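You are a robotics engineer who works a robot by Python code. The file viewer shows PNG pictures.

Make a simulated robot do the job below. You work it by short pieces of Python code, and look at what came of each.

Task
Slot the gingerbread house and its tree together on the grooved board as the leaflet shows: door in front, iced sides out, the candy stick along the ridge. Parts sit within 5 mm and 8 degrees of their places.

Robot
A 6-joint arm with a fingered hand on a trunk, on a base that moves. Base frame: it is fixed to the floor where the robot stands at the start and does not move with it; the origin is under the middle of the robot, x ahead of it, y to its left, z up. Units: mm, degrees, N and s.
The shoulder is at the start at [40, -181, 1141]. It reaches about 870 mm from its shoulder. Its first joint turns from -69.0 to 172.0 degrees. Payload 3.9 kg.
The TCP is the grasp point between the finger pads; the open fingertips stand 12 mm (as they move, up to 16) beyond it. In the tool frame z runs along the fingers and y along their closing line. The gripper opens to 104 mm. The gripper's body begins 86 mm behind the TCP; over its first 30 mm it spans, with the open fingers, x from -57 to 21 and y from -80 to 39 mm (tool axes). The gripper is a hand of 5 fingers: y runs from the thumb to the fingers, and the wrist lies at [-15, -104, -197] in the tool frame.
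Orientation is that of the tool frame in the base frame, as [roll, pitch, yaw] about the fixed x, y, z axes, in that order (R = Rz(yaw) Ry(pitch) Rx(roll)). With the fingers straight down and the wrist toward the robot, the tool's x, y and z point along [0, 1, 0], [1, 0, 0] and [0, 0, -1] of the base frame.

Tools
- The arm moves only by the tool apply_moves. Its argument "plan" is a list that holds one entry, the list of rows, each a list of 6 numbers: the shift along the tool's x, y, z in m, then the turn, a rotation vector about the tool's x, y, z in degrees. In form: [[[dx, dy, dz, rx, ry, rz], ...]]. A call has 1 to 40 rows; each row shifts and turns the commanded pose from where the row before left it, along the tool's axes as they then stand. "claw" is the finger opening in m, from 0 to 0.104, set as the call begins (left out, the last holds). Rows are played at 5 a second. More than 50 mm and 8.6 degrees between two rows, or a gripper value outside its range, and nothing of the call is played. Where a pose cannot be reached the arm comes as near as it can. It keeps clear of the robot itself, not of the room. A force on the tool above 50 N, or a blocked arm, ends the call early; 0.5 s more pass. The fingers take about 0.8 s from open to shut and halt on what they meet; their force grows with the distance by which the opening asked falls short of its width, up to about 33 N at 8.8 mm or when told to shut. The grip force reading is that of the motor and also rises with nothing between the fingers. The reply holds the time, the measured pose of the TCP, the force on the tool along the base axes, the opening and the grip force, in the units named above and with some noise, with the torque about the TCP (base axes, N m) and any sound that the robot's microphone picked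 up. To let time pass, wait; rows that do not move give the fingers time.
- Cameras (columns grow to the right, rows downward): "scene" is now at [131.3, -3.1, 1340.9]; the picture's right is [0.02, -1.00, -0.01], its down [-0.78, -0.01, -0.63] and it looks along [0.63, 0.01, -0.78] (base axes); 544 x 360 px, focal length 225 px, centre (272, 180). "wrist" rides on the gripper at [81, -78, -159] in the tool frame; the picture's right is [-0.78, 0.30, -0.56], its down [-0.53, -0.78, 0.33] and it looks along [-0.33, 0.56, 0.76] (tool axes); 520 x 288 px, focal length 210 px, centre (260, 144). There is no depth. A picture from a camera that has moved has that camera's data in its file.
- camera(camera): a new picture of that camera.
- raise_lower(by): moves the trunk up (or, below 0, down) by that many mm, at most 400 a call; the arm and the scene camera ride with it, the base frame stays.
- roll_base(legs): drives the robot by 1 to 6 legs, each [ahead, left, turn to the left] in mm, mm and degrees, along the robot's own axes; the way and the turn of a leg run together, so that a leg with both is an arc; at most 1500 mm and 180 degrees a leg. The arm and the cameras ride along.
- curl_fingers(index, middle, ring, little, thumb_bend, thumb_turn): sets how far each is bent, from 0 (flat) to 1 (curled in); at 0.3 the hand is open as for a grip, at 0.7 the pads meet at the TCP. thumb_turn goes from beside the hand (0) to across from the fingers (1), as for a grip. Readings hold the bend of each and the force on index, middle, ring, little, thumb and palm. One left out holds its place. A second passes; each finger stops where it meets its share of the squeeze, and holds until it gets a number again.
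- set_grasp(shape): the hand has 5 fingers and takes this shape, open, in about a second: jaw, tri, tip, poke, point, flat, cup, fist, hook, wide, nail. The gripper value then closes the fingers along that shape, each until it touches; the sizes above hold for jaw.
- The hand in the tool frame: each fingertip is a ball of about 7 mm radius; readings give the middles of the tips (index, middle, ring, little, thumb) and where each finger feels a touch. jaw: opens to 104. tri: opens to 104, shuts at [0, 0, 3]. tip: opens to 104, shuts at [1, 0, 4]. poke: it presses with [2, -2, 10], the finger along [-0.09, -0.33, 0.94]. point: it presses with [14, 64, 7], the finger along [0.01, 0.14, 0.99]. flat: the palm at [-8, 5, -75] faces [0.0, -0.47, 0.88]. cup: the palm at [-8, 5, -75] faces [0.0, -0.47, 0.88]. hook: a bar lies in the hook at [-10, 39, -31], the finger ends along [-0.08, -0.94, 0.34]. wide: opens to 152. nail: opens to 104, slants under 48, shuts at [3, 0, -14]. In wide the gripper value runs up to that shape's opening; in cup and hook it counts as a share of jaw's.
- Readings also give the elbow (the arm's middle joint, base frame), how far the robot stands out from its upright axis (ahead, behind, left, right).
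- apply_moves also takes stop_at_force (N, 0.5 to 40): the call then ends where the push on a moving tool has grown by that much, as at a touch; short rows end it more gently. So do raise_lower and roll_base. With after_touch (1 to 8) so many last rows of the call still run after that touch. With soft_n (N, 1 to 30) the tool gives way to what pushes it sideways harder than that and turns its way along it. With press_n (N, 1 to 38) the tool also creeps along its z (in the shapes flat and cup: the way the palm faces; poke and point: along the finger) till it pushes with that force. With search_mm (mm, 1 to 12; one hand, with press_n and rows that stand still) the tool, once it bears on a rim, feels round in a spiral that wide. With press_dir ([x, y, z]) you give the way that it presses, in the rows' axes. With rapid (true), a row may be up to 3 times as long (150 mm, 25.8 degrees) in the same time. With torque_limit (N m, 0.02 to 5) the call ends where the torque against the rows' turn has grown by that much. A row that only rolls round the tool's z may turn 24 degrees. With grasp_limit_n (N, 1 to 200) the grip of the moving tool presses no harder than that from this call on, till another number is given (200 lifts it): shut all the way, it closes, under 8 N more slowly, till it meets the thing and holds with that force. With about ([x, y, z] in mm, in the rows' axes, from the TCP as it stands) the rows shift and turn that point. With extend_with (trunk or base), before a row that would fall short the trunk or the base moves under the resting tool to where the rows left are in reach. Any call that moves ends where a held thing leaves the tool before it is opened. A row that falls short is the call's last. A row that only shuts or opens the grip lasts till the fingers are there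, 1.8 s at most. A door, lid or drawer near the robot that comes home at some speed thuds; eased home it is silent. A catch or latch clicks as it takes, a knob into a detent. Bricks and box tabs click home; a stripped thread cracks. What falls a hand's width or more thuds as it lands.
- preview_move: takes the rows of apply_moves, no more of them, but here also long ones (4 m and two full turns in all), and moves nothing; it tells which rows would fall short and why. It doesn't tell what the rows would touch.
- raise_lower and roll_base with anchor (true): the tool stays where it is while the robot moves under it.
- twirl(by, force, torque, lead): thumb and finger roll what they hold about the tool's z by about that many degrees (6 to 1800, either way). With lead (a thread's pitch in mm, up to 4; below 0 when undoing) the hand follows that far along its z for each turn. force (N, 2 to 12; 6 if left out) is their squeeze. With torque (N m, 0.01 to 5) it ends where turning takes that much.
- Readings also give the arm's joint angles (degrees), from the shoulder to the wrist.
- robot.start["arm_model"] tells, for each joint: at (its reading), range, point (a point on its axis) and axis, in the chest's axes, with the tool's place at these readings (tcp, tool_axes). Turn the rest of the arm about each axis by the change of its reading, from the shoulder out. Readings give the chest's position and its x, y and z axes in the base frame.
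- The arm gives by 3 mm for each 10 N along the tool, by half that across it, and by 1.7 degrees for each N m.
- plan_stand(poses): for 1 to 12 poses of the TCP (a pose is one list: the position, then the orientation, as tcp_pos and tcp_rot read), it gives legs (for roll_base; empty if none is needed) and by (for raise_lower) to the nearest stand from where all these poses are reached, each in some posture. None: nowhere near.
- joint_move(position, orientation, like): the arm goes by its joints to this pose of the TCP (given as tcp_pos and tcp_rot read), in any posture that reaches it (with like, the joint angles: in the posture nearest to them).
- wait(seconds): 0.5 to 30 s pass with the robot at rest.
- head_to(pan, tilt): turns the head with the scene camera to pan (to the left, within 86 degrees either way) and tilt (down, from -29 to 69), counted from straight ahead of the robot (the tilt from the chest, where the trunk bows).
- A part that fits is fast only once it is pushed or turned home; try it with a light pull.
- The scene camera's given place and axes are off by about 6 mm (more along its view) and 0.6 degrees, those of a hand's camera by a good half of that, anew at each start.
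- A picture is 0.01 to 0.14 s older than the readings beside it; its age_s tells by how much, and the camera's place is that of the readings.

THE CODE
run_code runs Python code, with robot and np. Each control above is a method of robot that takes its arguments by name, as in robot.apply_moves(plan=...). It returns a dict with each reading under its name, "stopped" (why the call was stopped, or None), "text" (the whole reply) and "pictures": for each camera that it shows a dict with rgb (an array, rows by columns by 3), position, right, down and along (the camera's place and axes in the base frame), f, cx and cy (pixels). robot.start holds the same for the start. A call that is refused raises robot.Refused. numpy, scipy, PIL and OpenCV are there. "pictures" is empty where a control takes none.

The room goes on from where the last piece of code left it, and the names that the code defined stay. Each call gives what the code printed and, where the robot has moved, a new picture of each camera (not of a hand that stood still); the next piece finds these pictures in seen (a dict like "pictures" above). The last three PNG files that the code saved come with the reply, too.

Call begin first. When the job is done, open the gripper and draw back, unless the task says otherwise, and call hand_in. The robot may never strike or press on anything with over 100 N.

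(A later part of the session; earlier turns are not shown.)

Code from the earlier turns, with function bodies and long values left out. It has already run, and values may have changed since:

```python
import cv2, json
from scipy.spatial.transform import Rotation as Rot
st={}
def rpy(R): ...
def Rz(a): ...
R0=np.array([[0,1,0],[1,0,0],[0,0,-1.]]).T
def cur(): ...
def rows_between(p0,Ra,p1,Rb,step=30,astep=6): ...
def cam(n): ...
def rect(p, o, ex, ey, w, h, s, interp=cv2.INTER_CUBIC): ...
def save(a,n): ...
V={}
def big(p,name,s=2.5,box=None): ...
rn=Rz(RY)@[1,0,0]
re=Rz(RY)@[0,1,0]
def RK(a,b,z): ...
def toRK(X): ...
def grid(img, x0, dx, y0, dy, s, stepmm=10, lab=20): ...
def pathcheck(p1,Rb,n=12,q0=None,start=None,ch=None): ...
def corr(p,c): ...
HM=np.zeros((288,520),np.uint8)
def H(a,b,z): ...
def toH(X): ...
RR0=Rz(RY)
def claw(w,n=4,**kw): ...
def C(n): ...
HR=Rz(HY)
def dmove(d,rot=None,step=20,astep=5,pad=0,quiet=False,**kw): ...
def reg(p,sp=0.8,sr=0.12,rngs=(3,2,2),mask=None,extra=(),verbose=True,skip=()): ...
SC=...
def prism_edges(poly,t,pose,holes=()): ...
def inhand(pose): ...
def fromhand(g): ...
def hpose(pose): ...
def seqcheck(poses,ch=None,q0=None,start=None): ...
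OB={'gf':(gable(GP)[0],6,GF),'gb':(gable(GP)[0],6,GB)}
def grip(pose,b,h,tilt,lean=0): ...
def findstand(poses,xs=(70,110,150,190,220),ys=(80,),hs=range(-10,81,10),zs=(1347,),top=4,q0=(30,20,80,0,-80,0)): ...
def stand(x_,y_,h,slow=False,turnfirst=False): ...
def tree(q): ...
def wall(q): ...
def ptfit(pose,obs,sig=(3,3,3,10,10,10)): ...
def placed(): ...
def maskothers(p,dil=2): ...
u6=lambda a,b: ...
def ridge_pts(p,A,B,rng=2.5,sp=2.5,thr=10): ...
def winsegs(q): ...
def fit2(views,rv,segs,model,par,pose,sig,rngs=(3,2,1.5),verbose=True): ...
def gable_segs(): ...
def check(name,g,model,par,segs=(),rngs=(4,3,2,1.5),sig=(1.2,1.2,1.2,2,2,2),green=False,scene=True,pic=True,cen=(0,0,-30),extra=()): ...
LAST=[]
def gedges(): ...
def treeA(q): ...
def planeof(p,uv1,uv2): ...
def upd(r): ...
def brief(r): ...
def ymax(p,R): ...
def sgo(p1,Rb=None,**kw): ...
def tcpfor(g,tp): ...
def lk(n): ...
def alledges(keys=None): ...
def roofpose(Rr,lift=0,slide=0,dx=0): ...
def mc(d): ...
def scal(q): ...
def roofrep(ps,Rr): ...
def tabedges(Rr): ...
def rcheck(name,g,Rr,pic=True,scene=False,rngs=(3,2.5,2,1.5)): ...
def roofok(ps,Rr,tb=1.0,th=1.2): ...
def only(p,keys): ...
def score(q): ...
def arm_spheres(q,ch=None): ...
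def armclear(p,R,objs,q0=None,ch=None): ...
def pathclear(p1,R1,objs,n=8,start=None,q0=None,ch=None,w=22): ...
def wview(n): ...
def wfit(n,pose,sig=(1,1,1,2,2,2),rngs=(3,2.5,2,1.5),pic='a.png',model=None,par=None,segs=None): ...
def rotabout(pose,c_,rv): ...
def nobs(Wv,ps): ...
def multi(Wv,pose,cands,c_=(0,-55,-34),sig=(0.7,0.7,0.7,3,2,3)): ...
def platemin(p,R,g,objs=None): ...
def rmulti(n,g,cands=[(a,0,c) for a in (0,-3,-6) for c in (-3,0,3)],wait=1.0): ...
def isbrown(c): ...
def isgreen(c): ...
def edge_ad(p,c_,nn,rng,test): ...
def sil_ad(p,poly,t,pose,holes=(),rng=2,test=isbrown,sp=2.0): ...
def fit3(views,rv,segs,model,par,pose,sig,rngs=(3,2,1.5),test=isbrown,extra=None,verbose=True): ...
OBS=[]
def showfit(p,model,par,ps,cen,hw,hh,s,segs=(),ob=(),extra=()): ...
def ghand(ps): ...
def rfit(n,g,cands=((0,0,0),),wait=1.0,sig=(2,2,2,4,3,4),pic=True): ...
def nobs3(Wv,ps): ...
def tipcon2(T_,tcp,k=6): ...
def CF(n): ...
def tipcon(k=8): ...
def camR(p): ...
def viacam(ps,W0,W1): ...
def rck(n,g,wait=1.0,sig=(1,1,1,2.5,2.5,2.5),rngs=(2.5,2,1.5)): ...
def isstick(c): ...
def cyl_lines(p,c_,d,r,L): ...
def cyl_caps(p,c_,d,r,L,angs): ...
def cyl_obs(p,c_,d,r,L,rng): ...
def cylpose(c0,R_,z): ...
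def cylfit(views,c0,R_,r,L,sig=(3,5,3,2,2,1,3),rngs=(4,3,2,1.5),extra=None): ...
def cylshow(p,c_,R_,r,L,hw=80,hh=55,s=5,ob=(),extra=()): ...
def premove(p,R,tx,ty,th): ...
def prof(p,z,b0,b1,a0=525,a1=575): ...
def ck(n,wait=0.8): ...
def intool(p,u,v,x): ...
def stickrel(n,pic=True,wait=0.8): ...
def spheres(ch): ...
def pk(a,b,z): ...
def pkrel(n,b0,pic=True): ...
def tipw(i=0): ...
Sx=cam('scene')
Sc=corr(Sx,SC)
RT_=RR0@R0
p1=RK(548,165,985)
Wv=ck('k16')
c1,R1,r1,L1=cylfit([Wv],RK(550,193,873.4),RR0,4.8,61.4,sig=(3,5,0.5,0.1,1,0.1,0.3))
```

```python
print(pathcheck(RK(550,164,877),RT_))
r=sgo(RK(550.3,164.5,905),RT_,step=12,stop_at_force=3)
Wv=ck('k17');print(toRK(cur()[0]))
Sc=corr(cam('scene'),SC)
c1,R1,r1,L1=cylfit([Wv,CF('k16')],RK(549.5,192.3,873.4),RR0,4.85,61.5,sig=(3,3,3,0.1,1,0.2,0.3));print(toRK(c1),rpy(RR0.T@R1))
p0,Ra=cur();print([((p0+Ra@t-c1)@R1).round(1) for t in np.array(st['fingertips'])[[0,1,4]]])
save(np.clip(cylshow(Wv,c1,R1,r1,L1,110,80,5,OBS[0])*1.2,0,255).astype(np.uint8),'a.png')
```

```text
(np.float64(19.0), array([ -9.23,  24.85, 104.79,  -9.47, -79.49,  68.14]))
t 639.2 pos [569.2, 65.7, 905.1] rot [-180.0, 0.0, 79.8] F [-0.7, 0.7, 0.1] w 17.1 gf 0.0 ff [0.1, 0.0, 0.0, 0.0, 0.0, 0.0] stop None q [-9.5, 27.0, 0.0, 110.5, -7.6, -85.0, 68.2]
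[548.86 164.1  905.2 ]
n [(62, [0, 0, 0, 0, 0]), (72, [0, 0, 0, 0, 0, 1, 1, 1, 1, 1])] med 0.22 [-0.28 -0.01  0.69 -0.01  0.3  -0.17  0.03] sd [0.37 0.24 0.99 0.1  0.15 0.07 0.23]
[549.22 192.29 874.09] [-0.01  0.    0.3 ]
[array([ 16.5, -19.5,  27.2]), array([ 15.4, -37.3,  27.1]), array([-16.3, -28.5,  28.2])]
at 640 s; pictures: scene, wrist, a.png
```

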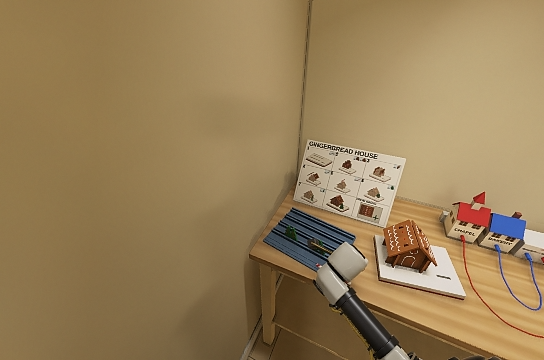

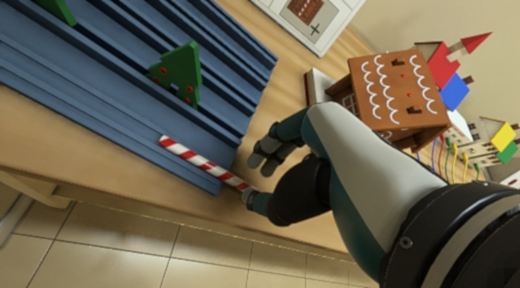

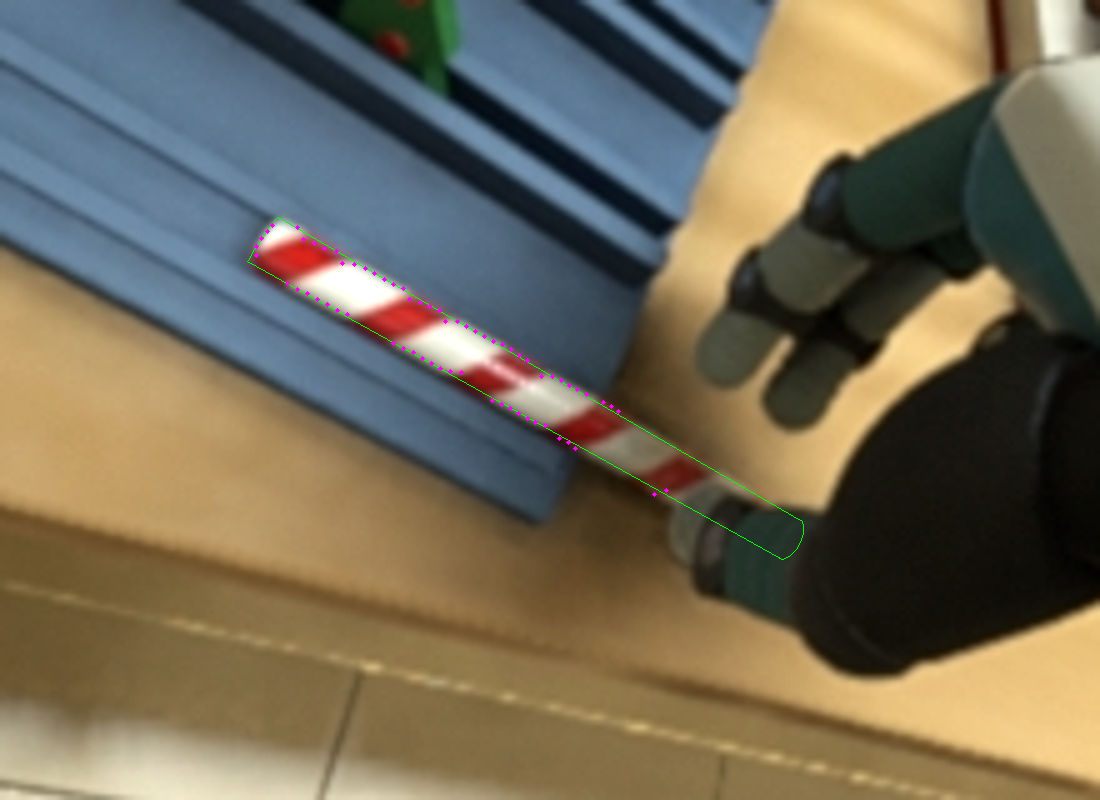

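```python
r=dmove([0,0,-18],step=4,stop_at_force=2)
r=dmove([0,0,-9.7],step=1.5,stop_at_force=1.5)
Wv=ck('k18');print(toRK(cur()[0]),st['finger forces'])
c1,R1,r1,L1=cylfit([Wv],RK(549.3,192.3,873.7),RR0,4.8,61.5,sig=(3,3,0.3,0.1,0.5,0.1,0.3));print(toRK(c1),rpy(RR0.T@R1))
p0,Ra=cur();print([((p0+Ra@t-c1)@R1).round(1) for t in np.array(st['fingertips'])[[0,1,4]]])
save(np.clip(cylshow(Wv,c1,R1,r1,L1,110,80,5,OBS[0])*1.2,0,255).astype(np.uint8),'a.png')
```

```text
t 641.4 pos [570.7, 66.1, 889.3] rot [179.9, -0.1, 79.9] F [0.8, -0.8, 0.8] w 17.1 gf 0.0 ff [0.0, 0.0, 0.0, 0.0, 0.0, 0.1] stop None q [-9.5, 25.5, 0.0, 107.6, -9.0, -82.1, 68.1]
t 643.4 pos [568.9, 66.4, 880.2] rot [179.9, -0.1, 79.8] F [1.1, -0.1, 0.6] w 17.1 gf 0.1 ff [0.0, 0.0, 0.1, 0.1, 0.1, 0.0] stop None q [-9.4, 24.6, 0.0, 106.1, -9.9, -80.6, 68.1]
[548.62 164.87 880.1 ] [0.0, 0.0, 0.0, 0.0, 0.0, 0.0]
n [(59, [0, 0, 0, 0, 0])] med 0.15 [-0.42 -0.6  -0.01 -0.01  0.59 -0.16 -0.01] sd [0.19 0.36 0.3  0.1  0.25 0.07 0.3 ]
[548.88 191.7  873.69] [-0.01  0.    0.59]
[array([ 16.5, -18.2,   2.5]), array([ 15.4, -36. ,   2.4]), array([-16.3, -27. ,   3.5])]
at 644 s; pictures: scene, wrist, a.png
```

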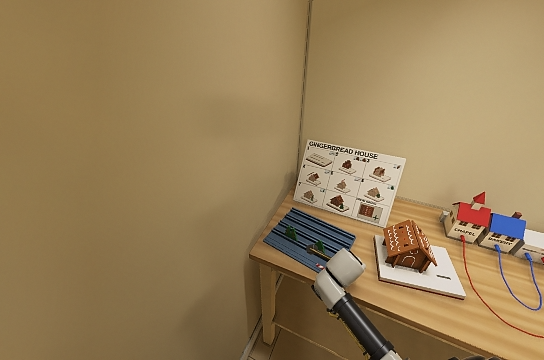

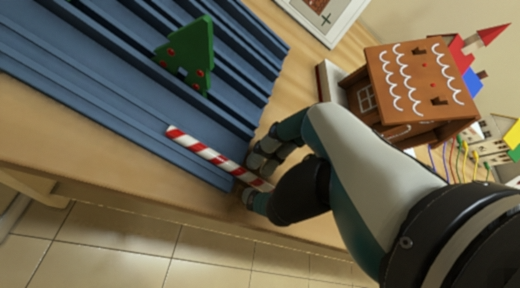

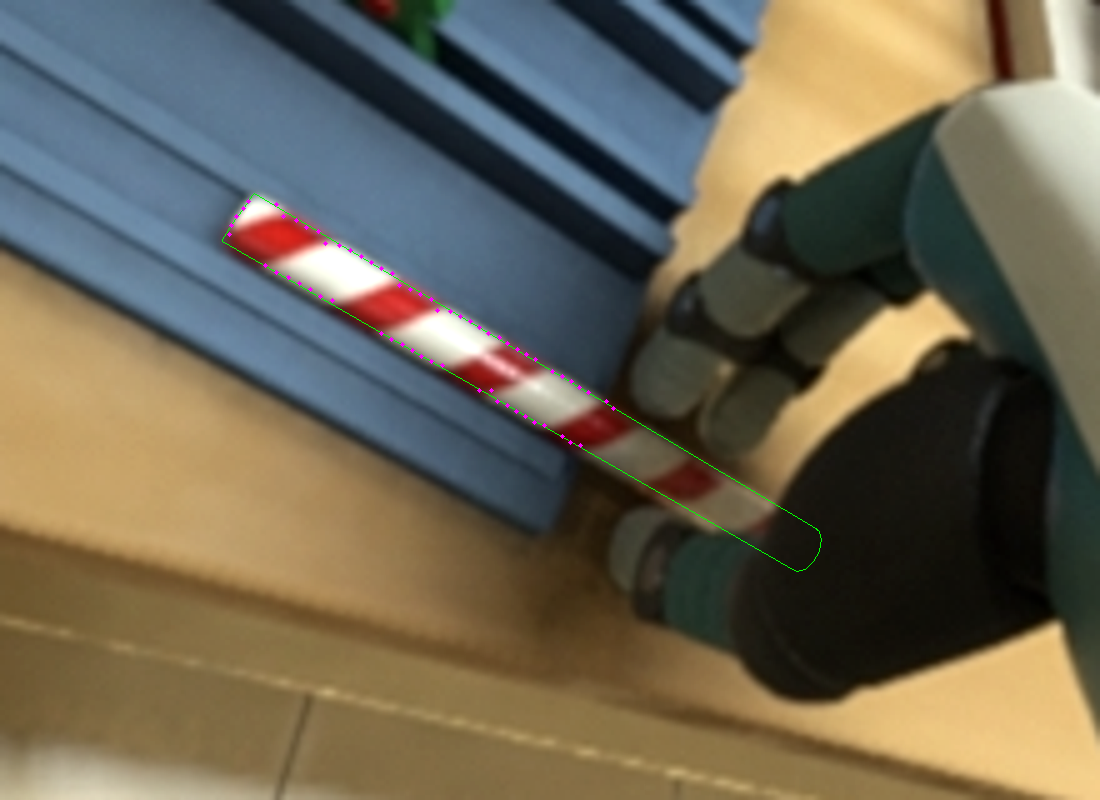

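```python
r=dmove([0,0,-2.6]+0.3*rn,step=1,stop_at_force=1.5)
upd(robot.wait(seconds=0.5));print(toRK(cur()[0]))
r=claw(0,8,grasp_limit_n=5);brief(r)
def touchrep(n=4):
    A=[];
    for i in range(n):
        upd(robot.wait(seconds=0.5));tc=st['touch'];tp=np.array(st['fingertips'])
        A.append([np.array(tc[j])-tp[j] if tc[j] is not None else np.full(3,np.nan) for j in (0,1,4)])
    print('touch-tip',np.nanmean(A,0).round(1).tolist(),'tips',tp[[0,1,4]].tolist(),st['finger forces'],st['mean force'],st['gripper_width'])
touchrep()
Wv=ck('k19',0.5);big(V['k19'],'a.png',6,(140,100,320,230))
```

```text
t 645.3 pos [570.1, 65.8, 876.9] rot [179.9, -0.1, 79.8] F [0.1, 0.7, 0.4] w 17.1 gf 0.1 ff [0.0, 0.1, 0.1, 0.0, 0.0, 0.0] stop None q [-9.5, 24.3, 0.0, 105.6, -10.2, -80.0, 68.1]
[549.88 164.68 877.  ]
t 648.2 pos [570.2, 65.9, 877.0] rot [179.9, -0.1, 79.8] F [-0.3, 0.6, -0.6] w 6.0 gf 5.2 ff [2.1, 2.9, 0.0, 0.0, 5.0, 0.0] stop None q [-9.5, 24.3, 0.0, 105.6, -10.2, -80.0, 68.1]
touch-tip [[0.5, -6.0, 0.3], [0.1, -5.8, 0.3], [0.5, 5.0, 0.1]] tips [[8.8, 11.2, 3.9], [-9.2, 10.7, 3.7], [-1.4, -9.9, 2.8]] [2.1, 2.9, 0.0, 0.1, 5.0, 0.0] [0.2, 0.29, -0.48] 6.0
at 651 s; pictures: scene, wrist, a.png
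```

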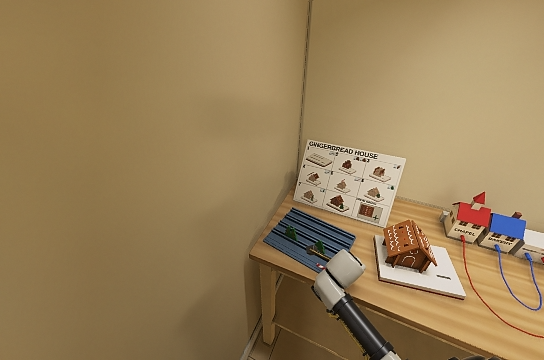

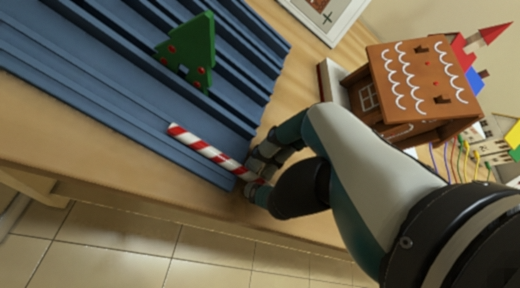

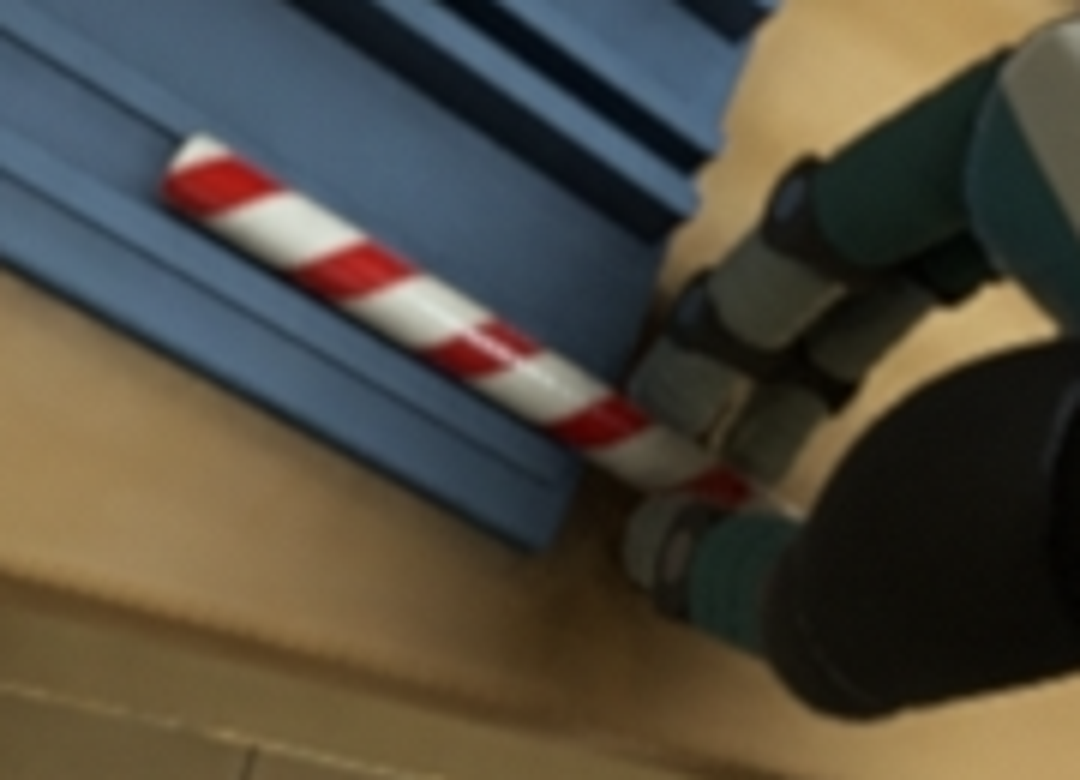

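```python
r=claw(0,5,grasp_limit_n=8);brief(r)
def sfit(n,g,wait=0.8,pic=True,sig=(1,1.5,1,4,3,0.05,0.1),extra=()):
    Wv=ck(n,wait);Wv['mask']=np.zeros(Wv['rgb'].shape[:2],np.uint8);cv2.circle(Wv['mask'],(275,190),30,1,-1)
    p0,Ra=cur();tp=np.array(st['fingertips'])[[0,1,4]];X=p0+tp@Ra.T
    def ex(c_,R_):
        L=(X-c_)@R_;m=((L[0]+L[1])/2+L[2])/2
        return np.r_[np.repeat(m[0]*0.25,25),np.repeat(m[2]*0.2,9),np.repeat((L[0,0]-L[1,0])*0.3,4)]
    c0,R0_=fromhand(g)
    c_,R_,r_,L_=cylfit([Wv],c0,R0_,4.8,61.5,sig=sig,rngs=(4,3,2,1.5),extra=ex)
    g=inhand((c_,R_));print('in hand centre',g[0],'dir',g[1][:,1].round(3),'tips',((X-c_)@R_).round(1).tolist(),st['finger forces'])
    if pic:save(cylshow(Wv,c_,R_,r_,L_,100,75,6,OBS[0],extra),'a.png')
    return (c_,R_),g
gS=inhand((c1,R1))
ps,gS=sfit('k20',gS)
r=dmove([0,0,8],step=2)
ps,gS=sfit('k21',gS,1.0);print(toRK(ps[0]));touchrep(3)
ps,gS=sfit('k22',gS,0.5)
```

```text
t 651.8 pos [570.2, 66.0, 877.0] rot [179.9, -0.1, 79.8] F [-0.3, -0.2, -1.1] w 6.1 gf 7.8 ff [3.4, 4.2, 0.1, 0.1, 7.5, 0.0] stop None q [-9.4, 24.3, 0.0, 105.6, -10.2, -80.0, 68.1]
n [(65, [0, 0, 0, 0, 0])] med 0.07 [ 1.26 -0.21  1.09  2.34 -0.13  0.01 -0.  ] sd [0.6  0.31 1.18 2.36 1.17 0.05 0.1 ]
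in hand centre [26.82  0.2   2.27] dir [ 1.   -0.01 -0.04] tips [[10.1, -18.9, -1.1], [10.4, -35.0, -0.8], [-10.6, -27.2, 0.4]] [3.3, 4.0, 0.1, 0.0, 7.5, 0.0]
t 653.9 pos [571.1, 66.0, 884.7] rot [179.9, 0.0, 79.8] F [-0.6, 0.7, 0.9] w 6.1 gf 7.8 ff [3.3, 4.4, 0.0, 0.0, 7.6, 0.0] stop None q [-9.4, 25.0, 0.0, 106.8, -9.5, -81.3, 68.1]
n [(62, [0, 0, 0, 0, 0])] med 0.09 [ 0.02 -0.05  0.35  0.57 -0.53  0.14 -0.  ] sd [0.43 0.28 0.83 1.82 0.93 0.09 0.1 ]
in hand centre [26.76  0.22  1.92] dir [ 1.   -0.   -0.05] tips [[10.3, -18.8, -1.2], [10.0, -36.3, 0.0], [-10.3, -27.3, 0.3]] [3.6, 4.4, 0.0, 0.0, 7.8, 0.1]
[550.93 191.69 882.73]
touch-tip [[0.8, -4.6, -1.1], [0.4, -4.9, 0.2], [-0.4, 4.9, 0.3]] tips [[8.1, 10.5, 4.1], [-9.5, 10.3, 3.7], [-0.5, -10.1, 2.9]] [3.4, 4.4, 0.1, 0.0, 7.8, 0.0] [-0.11, -0.26, 0.2] 6.1
n [(58, [0, 0, 0, 0, 0])] med 0.07 [-0.1  -0.02  0.06  0.28  0.03  0.16 -0.  ] sd [0.39 0.27 0.76 1.72 0.87 0.09 0.1 ]
in hand centre [26.74  0.12  1.86] dir [ 1.   -0.   -0.05] tips [[10.4, -18.8, -1.2], [10.1, -36.3, 0.1], [-10.3, -27.2, 0.4]] [3.6, 4.4, 0.1, 0.1, 7.9, 0.1]
at 657 s; pictures: scene, wrist, a.png
```

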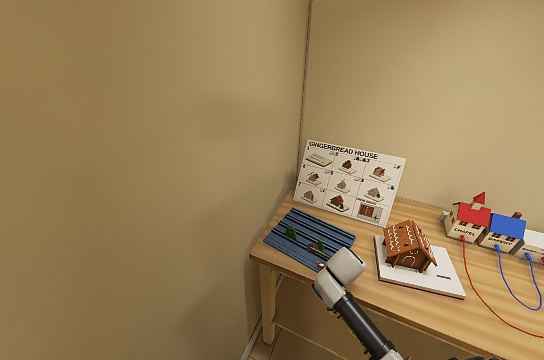

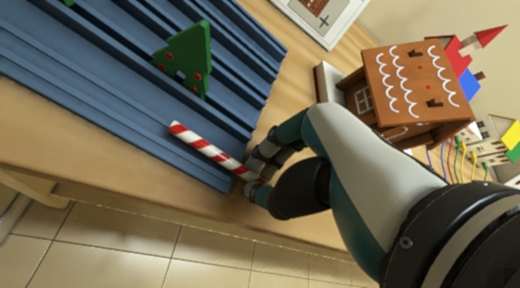

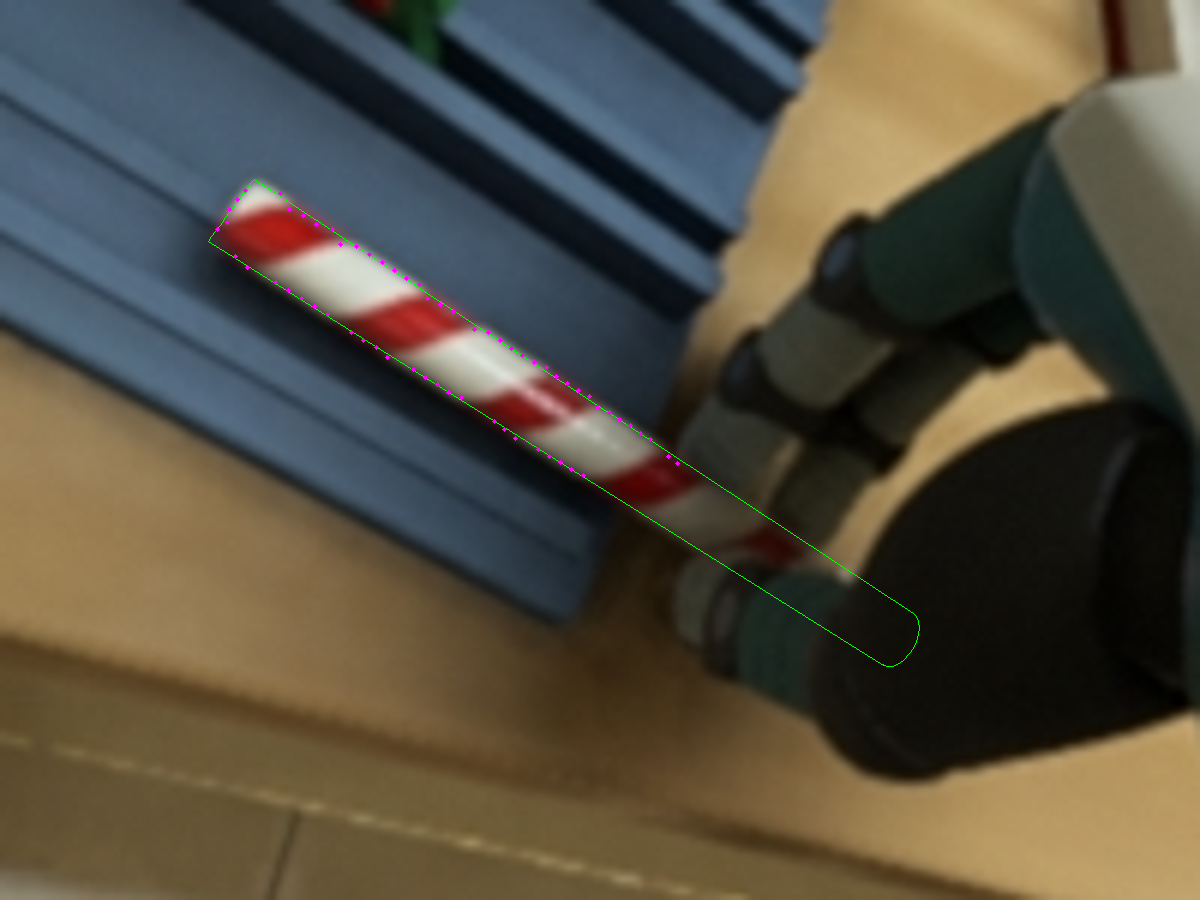

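```python
stickT=lambda z,dx=0,dy=0:(H(dx,dy,z),HR@Rz(-90))
pQ,RQ=tcpfor((np.array([26.8,0.15,3.3]),R0.T),stickT(127.5));print(pQ,toH(pQ),rpy(RQ))
o=findstand([(pQ+[0,0,40],RQ),(pQ,RQ)],xs=(7,30,60),ys=(69,),hs=range(14,35,3),top=6)
p0,Ra=cur();p1=p0+[30,20,150];print(pathcheck(p1,Ra))
pa,Ra_=premove(pQ+[0,0,40],RQ,7,68.6,23);print(pa,rpy(Ra_),ymax(pa,Ra_))
seqcheck([(p1,Ra),(pa,Ra_)])
```

```text
[ 718.96 -125.18 1013.03] [-26.8    0.15 130.8 ] [180.     0.    10.12]
(17, 7, 69, 20, 1347, [array([ 61.,   9.,  33., -33., -95.,  89.]), array([ 60.,   9.,  27., -33., -90.,  93.])])
(17, 7, 69, 23, 1347, [array([ 58.,  12.,  40., -31., -98.,  88.]), array([ 56.,  12.,  35., -30., -93.,  91.])])
(14, 7, 69, 26, 1347, [array([  54.,   16.,   45.,  -28., -101.,   87.]), array([ 53.,  15.,  41., -28., -96.,  91.])])
(14, 30, 69, 20, 1347, [array([  54.,    9.,   47.,  -33., -101.,   86.]), array([ 52.,   8.,  43., -32., -97.,  89.])])
(13, 7, 69, 17, 1347, [array([ 65.,   5.,  26., -35., -92.,  91.]), array([ 66.,   5.,  16., -35., -85.,  96.])])
(13, 30, 69, 17, 1347, [array([ 57.,   5.,  42., -35., -99.,  87.]), array([ 56.,   5.,  37., -34., -94.,  90.])])
(np.float64(10.8), array([   4.5 ,   36.6 ,  117.94,    4.08, -104.18,   64.87]))
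[ 729.24  219.16 1053.03] [180.     0.    37.12] 359.8455514815812
   [ 601.    86.  1034.6] 10.8 [   4.5    36.6   117.94    4.08 -104.18   64.87]
   [ 729.24  219.16 1053.03] 8.0 [ 59.83  11.96  35.99 -31.23 -96.99  88.64]
at 657 s; pictures: none, as the robot has not moved
```

```python
r=sgo(p1,Ra,step=10,astep=3)
ps,gS=sfit('k23',gS,0.6,pic=False)
pa,Ra_=premove(pQ+[0,0,40],RQ,30,68.6,21);print(pa,pathcheck(pa,Ra_))
r=sgo(pa,Ra_,step=10,astep=3)
ps,gS=sfit('k24',gS,0.8)
Sc=corr(cam('scene'),SC);save(cylshow(Sc,ps[0],ps[1],4.8,61.5,40,30,14),'b.png')
```

```text
t 660.5 pos [600.6, 85.1, 1033.0] rot [179.9, -0.1, 79.8] F [0.2, -0.7, 0.8] w 5.8 gf 7.3 ff [2.7, 4.1, 0.1, 0.0, 6.9, 0.0] stop None q [4.1, 36.4, 0.0, 119.0, 3.7, -104.9, 65.0]
n [(64, [0, 0, 0, 0, 0])] med 0.13 [-0.02 -0.17 -0.73 -0.57 -0.76 -0.05 -0.  ] sd [0.52 0.3  1.02 2.06 1.07 0.1  0.1 ]
in hand centre [26.61  0.09  2.59] dir [ 1.    0.01 -0.04] tips [[10.6, -18.4, -0.7], [10.6, -36.0, 0.5], [-10.2, -27.7, 0.9]] [2.8, 4.1, 0.1, 0.0, 6.9, 0.0]
[ 703.42  233.13 1053.03] (np.float64(7.4), array([  54.7 ,    9.45,   46.51,  -32.25, -101.74,   86.32]))
t 665.5 pos [703.8, 236.7, 1053.1] rot [-180.0, 0.1, 39.1] F [0.2, -0.5, 0.3] w 6.6 gf 7.7 ff [3.0, 4.8, 0.0, 0.0, 7.6, 0.0] stop None q [54.7, 9.1, 0.0, 47.3, -32.7, -102.6, 86.1]
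n [(54, [0, 0, 0, 0, 0])] med 0.16 [-1.06 -0.1   0.16 -1.94  1.04  0.02 -0.  ] sd [0.44 0.31 0.82 2.   0.95 0.05 0.1 ]
in hand centre [26.51 -0.97  2.44] dir [ 1.   -0.01 -0.01] tips [[10.3, -17.4, -1.2], [10.1, -34.1, 0.1], [-10.4, -27.6, 0.4]] [2.8, 4.6, 0.0, 0.0, 7.6, 0.0]
at 666 s; pictures: scene, wrist, a.png, b.png
```

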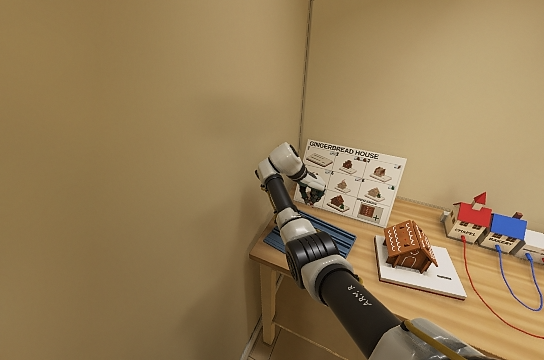

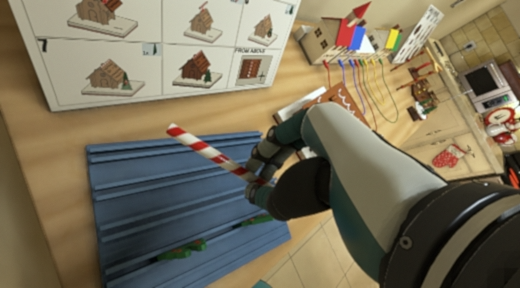

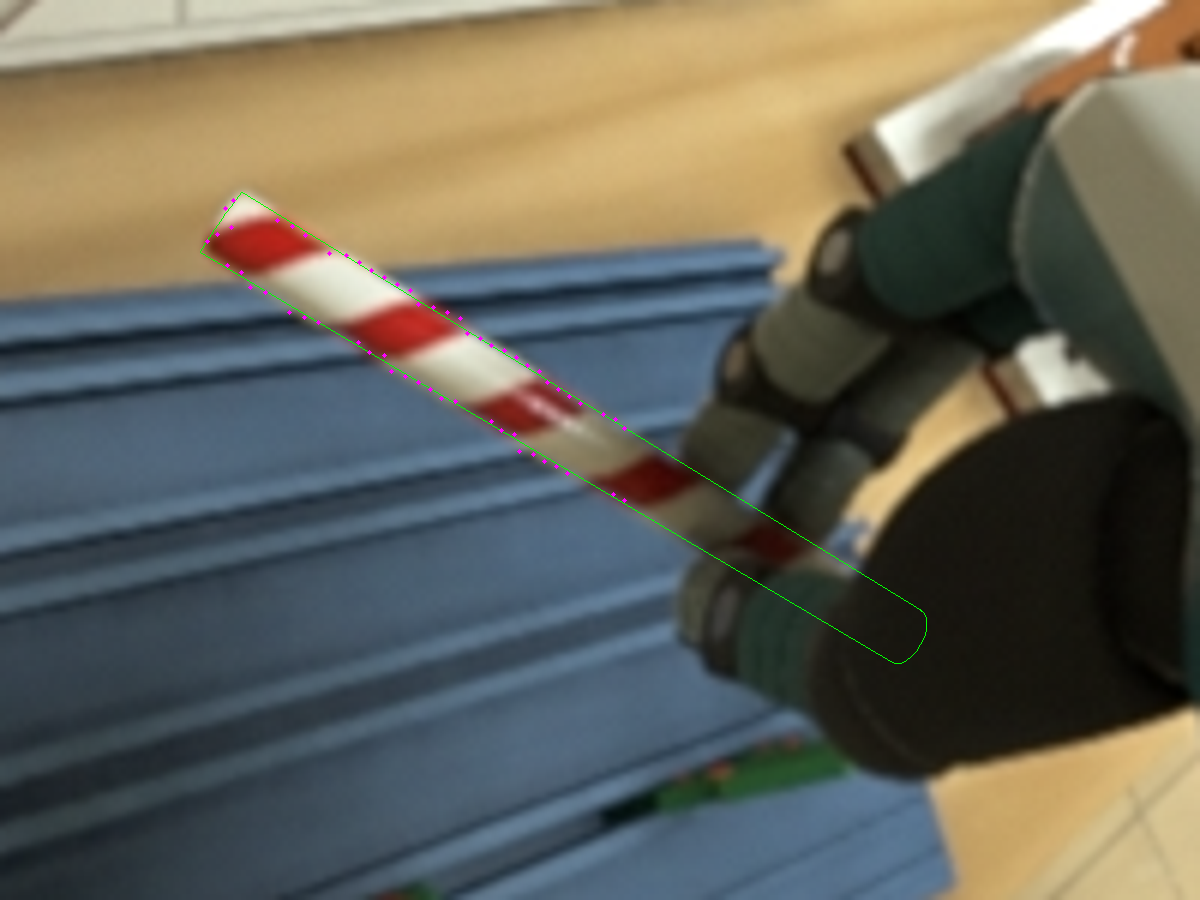

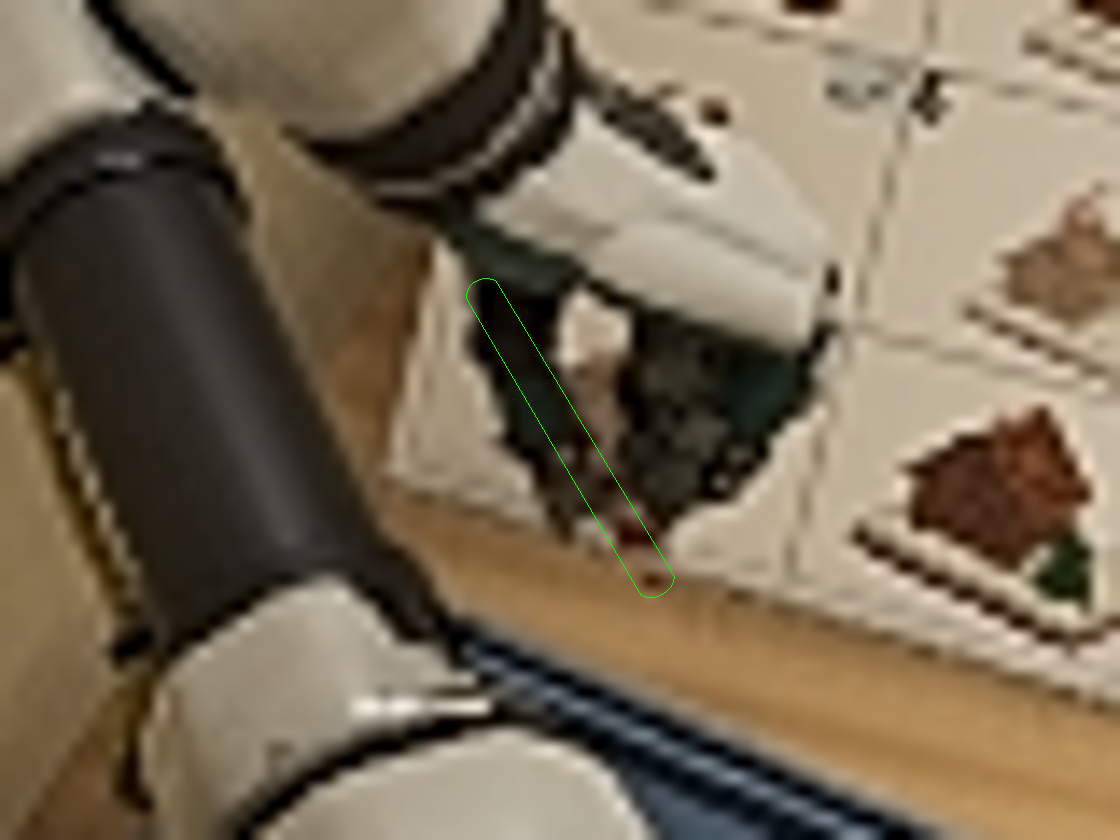

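```python
r=stand(30,68.6,21,slow=True,turnfirst=True)
r=upd(robot.head_to(pan=-25,tilt=35))
def sck(n,g,wait=0.8):
    ps,g=sfit(n,g,wait,pic=False);ob=OBS[0];W0=CF(n)
    Wm=dict(C(n));Wm['position']=(np.array(Wm['position'])+W0['position'])/2
    Wc=reg(Wm,mask=HM);pr=viacam(ps,W0,Wc)
    for nm,q in (('joints',ps),('board',pr)):print(nm,'centre',toH(q[0]),'ends',toH(q[0]+61.5*q[1][:,1]),toH(q[0]-61.5*q[1][:,1]))
    ex=prism_edges(*OB['rl'],())+prism_edges(*OB['rr'],())
    save(cylshow(Wc,pr[0],pr[1],4.8,61.5,100,85,6,ob,ex),'a.png')
    Sc=reg(corr(cam('scene'),SC),sp=1.5,sr=0.15,rngs=(1.5,1.5));save(cylshow(Sc,pr[0],pr[1],4.8,61.5,40,34,14,(),ex),'b.png')
    LAST[:]=[Wc,Sc]
    return ps,pr,g
ps,pr,gS=sck('k25',gS)
```

```text
t 671.9 pos [719.0, -125.0, 1056.4] rot [179.9, 0.2, 10.0] F [0.1, -0.1, -0.4] w 5.7 gf 8.1 ff [3.3, 4.3, 0.0, 0.1, 7.6, 0.0] stop None q [54.4, 9.1, 0.0, 47.9, -32.7, -102.7, 86.0]
[28.5, 68.8, 20.9]
n [(42, [0])] med 0.16 [ 0.35 -1.41  0.57  3.07 -0.25 -0.93 -0.  ] sd [0.6  0.41 1.11 2.72 1.35 0.15 0.1 ]
in hand centre [25.09 -0.61  1.88] dir [ 1.   -0.   -0.06] tips [[10.0, -16.0, -0.9], [11.1, -34.6, -0.5], [-10.9, -25.2, 0.3]] [3.3, 4.3, 0.1, 0.0, 7.6, 0.0]
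reg 104 0.08 [ 0.83 -0.02  0.06 -0.01 -0.03 -0.01]
joints centre [ -2.22   1.08 169.56] ends [ 59.18   1.07 173.14] [-63.61   1.08 165.98]
board centre [ -0.01   0.43 170.21] ends [ 61.37   0.44 174.09] [-61.39   0.41 166.34]
reg 42 0.28 [ 0.14  0.29  0.17  0.05 -0.02  0.01]
at 674 s; pictures: scene, wrist, a.png, b.png
```

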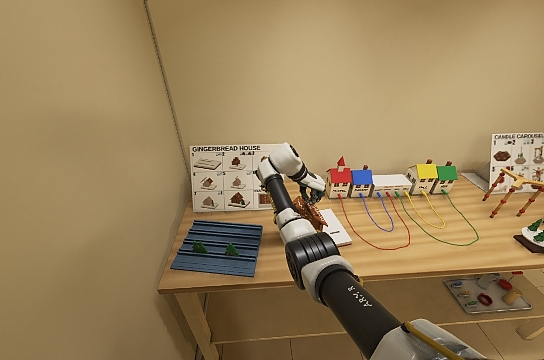

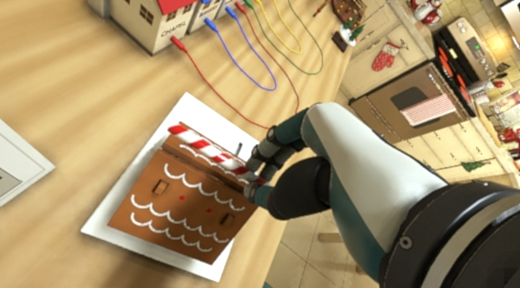

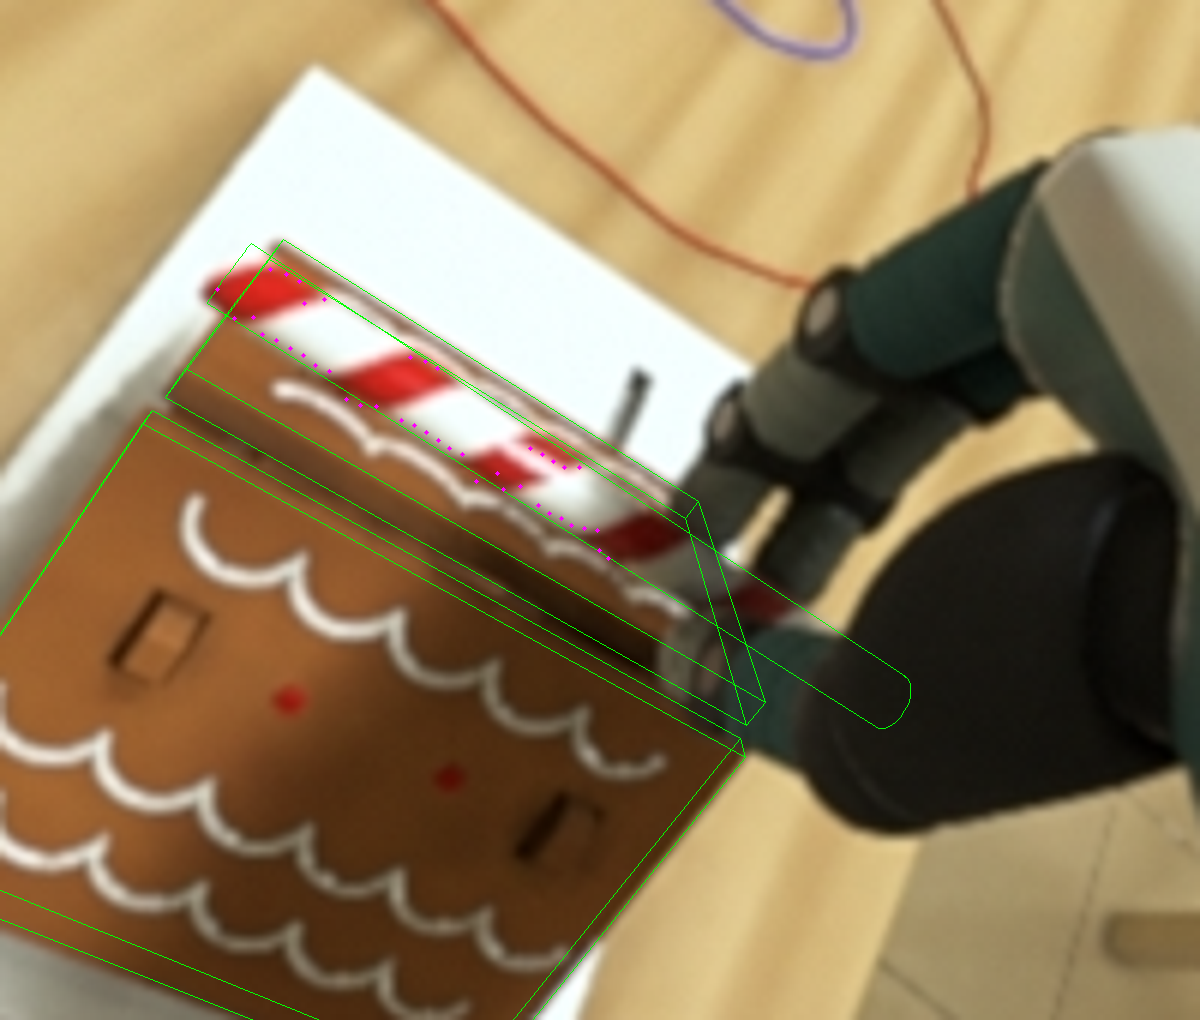

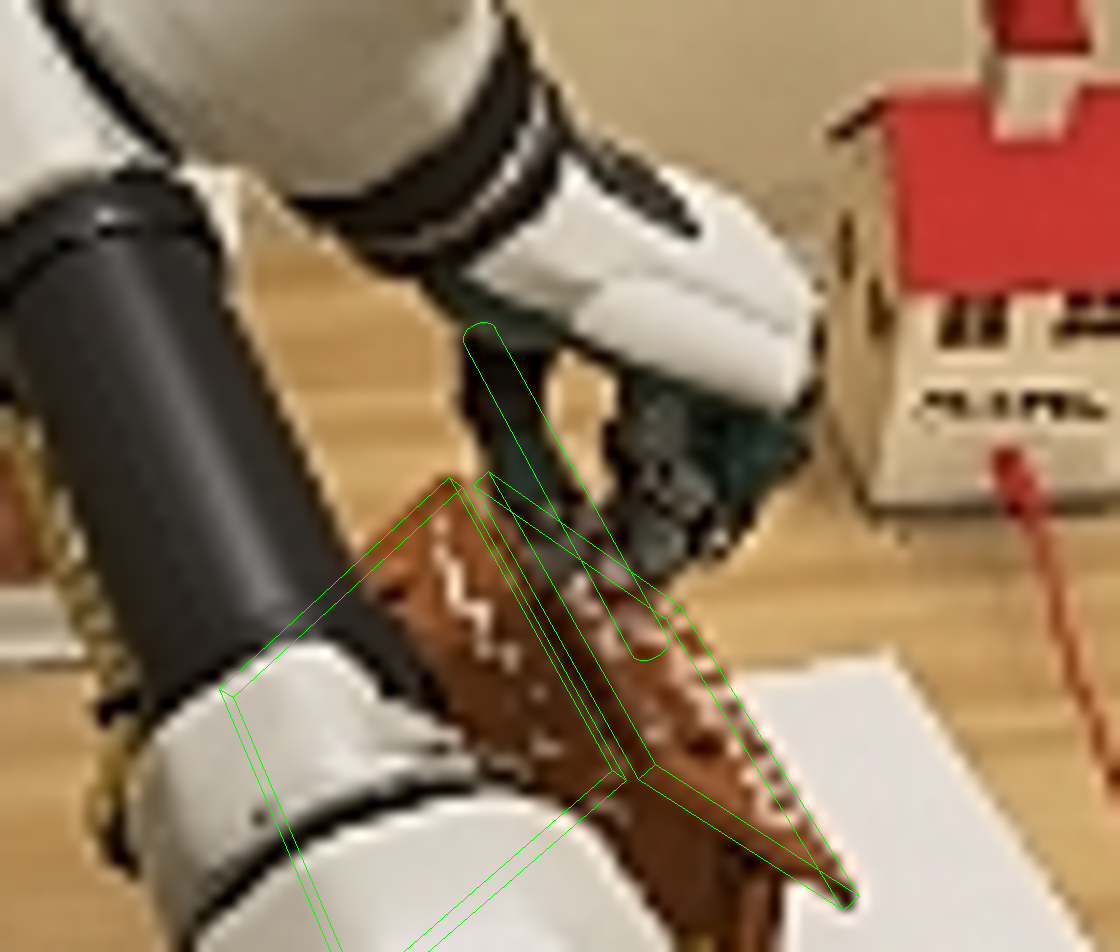

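```python
gS=(np.array([26.6,-0.3,3.0]),R0.T@Rot.from_rotvec([0.5,0,-0.2],degrees=True).as_matrix());print(gS[1][:,1])
print(hpose((cur()[0],cur()[1]@R0.T)))
r=dmove(HR@[-1.2,-0.4,-32],step=4,stop_at_force=2)
ps,pr,gS2=sck('k26',gS)
Wc=LAST[0];q=viacam(fromhand(gS),CF('k26'),Wc);print('prior',toH(q[0]),toH(q[0]+61.5*q[1][:,1]),toH(q[0]-61.5*q[1][:,1]))
big(V['k26'],'c.png',7,(140,100,300,220))
```

```text
[ 1.    0.   -0.01]
(array([-27.3 ,   0.52, 171.57]), array([ -0.3 ,   0.  , -90.12]))
t 676.5 pos [716.7, -125.3, 1022.2] rot [-180.0, 0.2, 10.0] F [0.1, -0.7, -0.3] w 5.7 gf 7.9 ff [3.3, 4.3, 0.0, 0.0, 7.6, 0.1] stop None q [52.1, 8.9, 0.0, 46.2, -32.1, -99.6, 88.5]
n [(58, [0, 0])] med 0.2 [-0.1  -1.01  1.84  2.47  0.71  0.02 -0.  ] sd [0.56 0.51 1.12 2.47 1.22 0.06 0.1 ]
in hand centre [25.58 -0.41  1.17] dir [ 1.   -0.01 -0.05] tips [[9.7, -16.6, -1.8], [10.7, -35.2, -1.6], [-11.3, -25.6, -0.7]] [3.3, 4.3, 0.0, 0.0, 7.6, 0.1]
reg 98 0.07 [ 0.54  0.11  0.16  0.01 -0.02  0.03]
joints centre [ -3.49   0.68 138.67] ends [ 57.94   1.09 141.54] [-64.93   0.27 135.81]
board centre [ -1.95   0.23 139.17] ends [ 59.47   0.64 142.25] [-63.37  -0.18 136.1 ]
reg 30 0.1 [ 0.07 -0.08 -0.25  0.    0.03  0.01]
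prior [ -0.93   0.12 137.34] [ 60.57  -0.23 137.76] [-62.43   0.48 136.92]
at 677 s; pictures: scene, wrist, a.png, b.png, c.png
```

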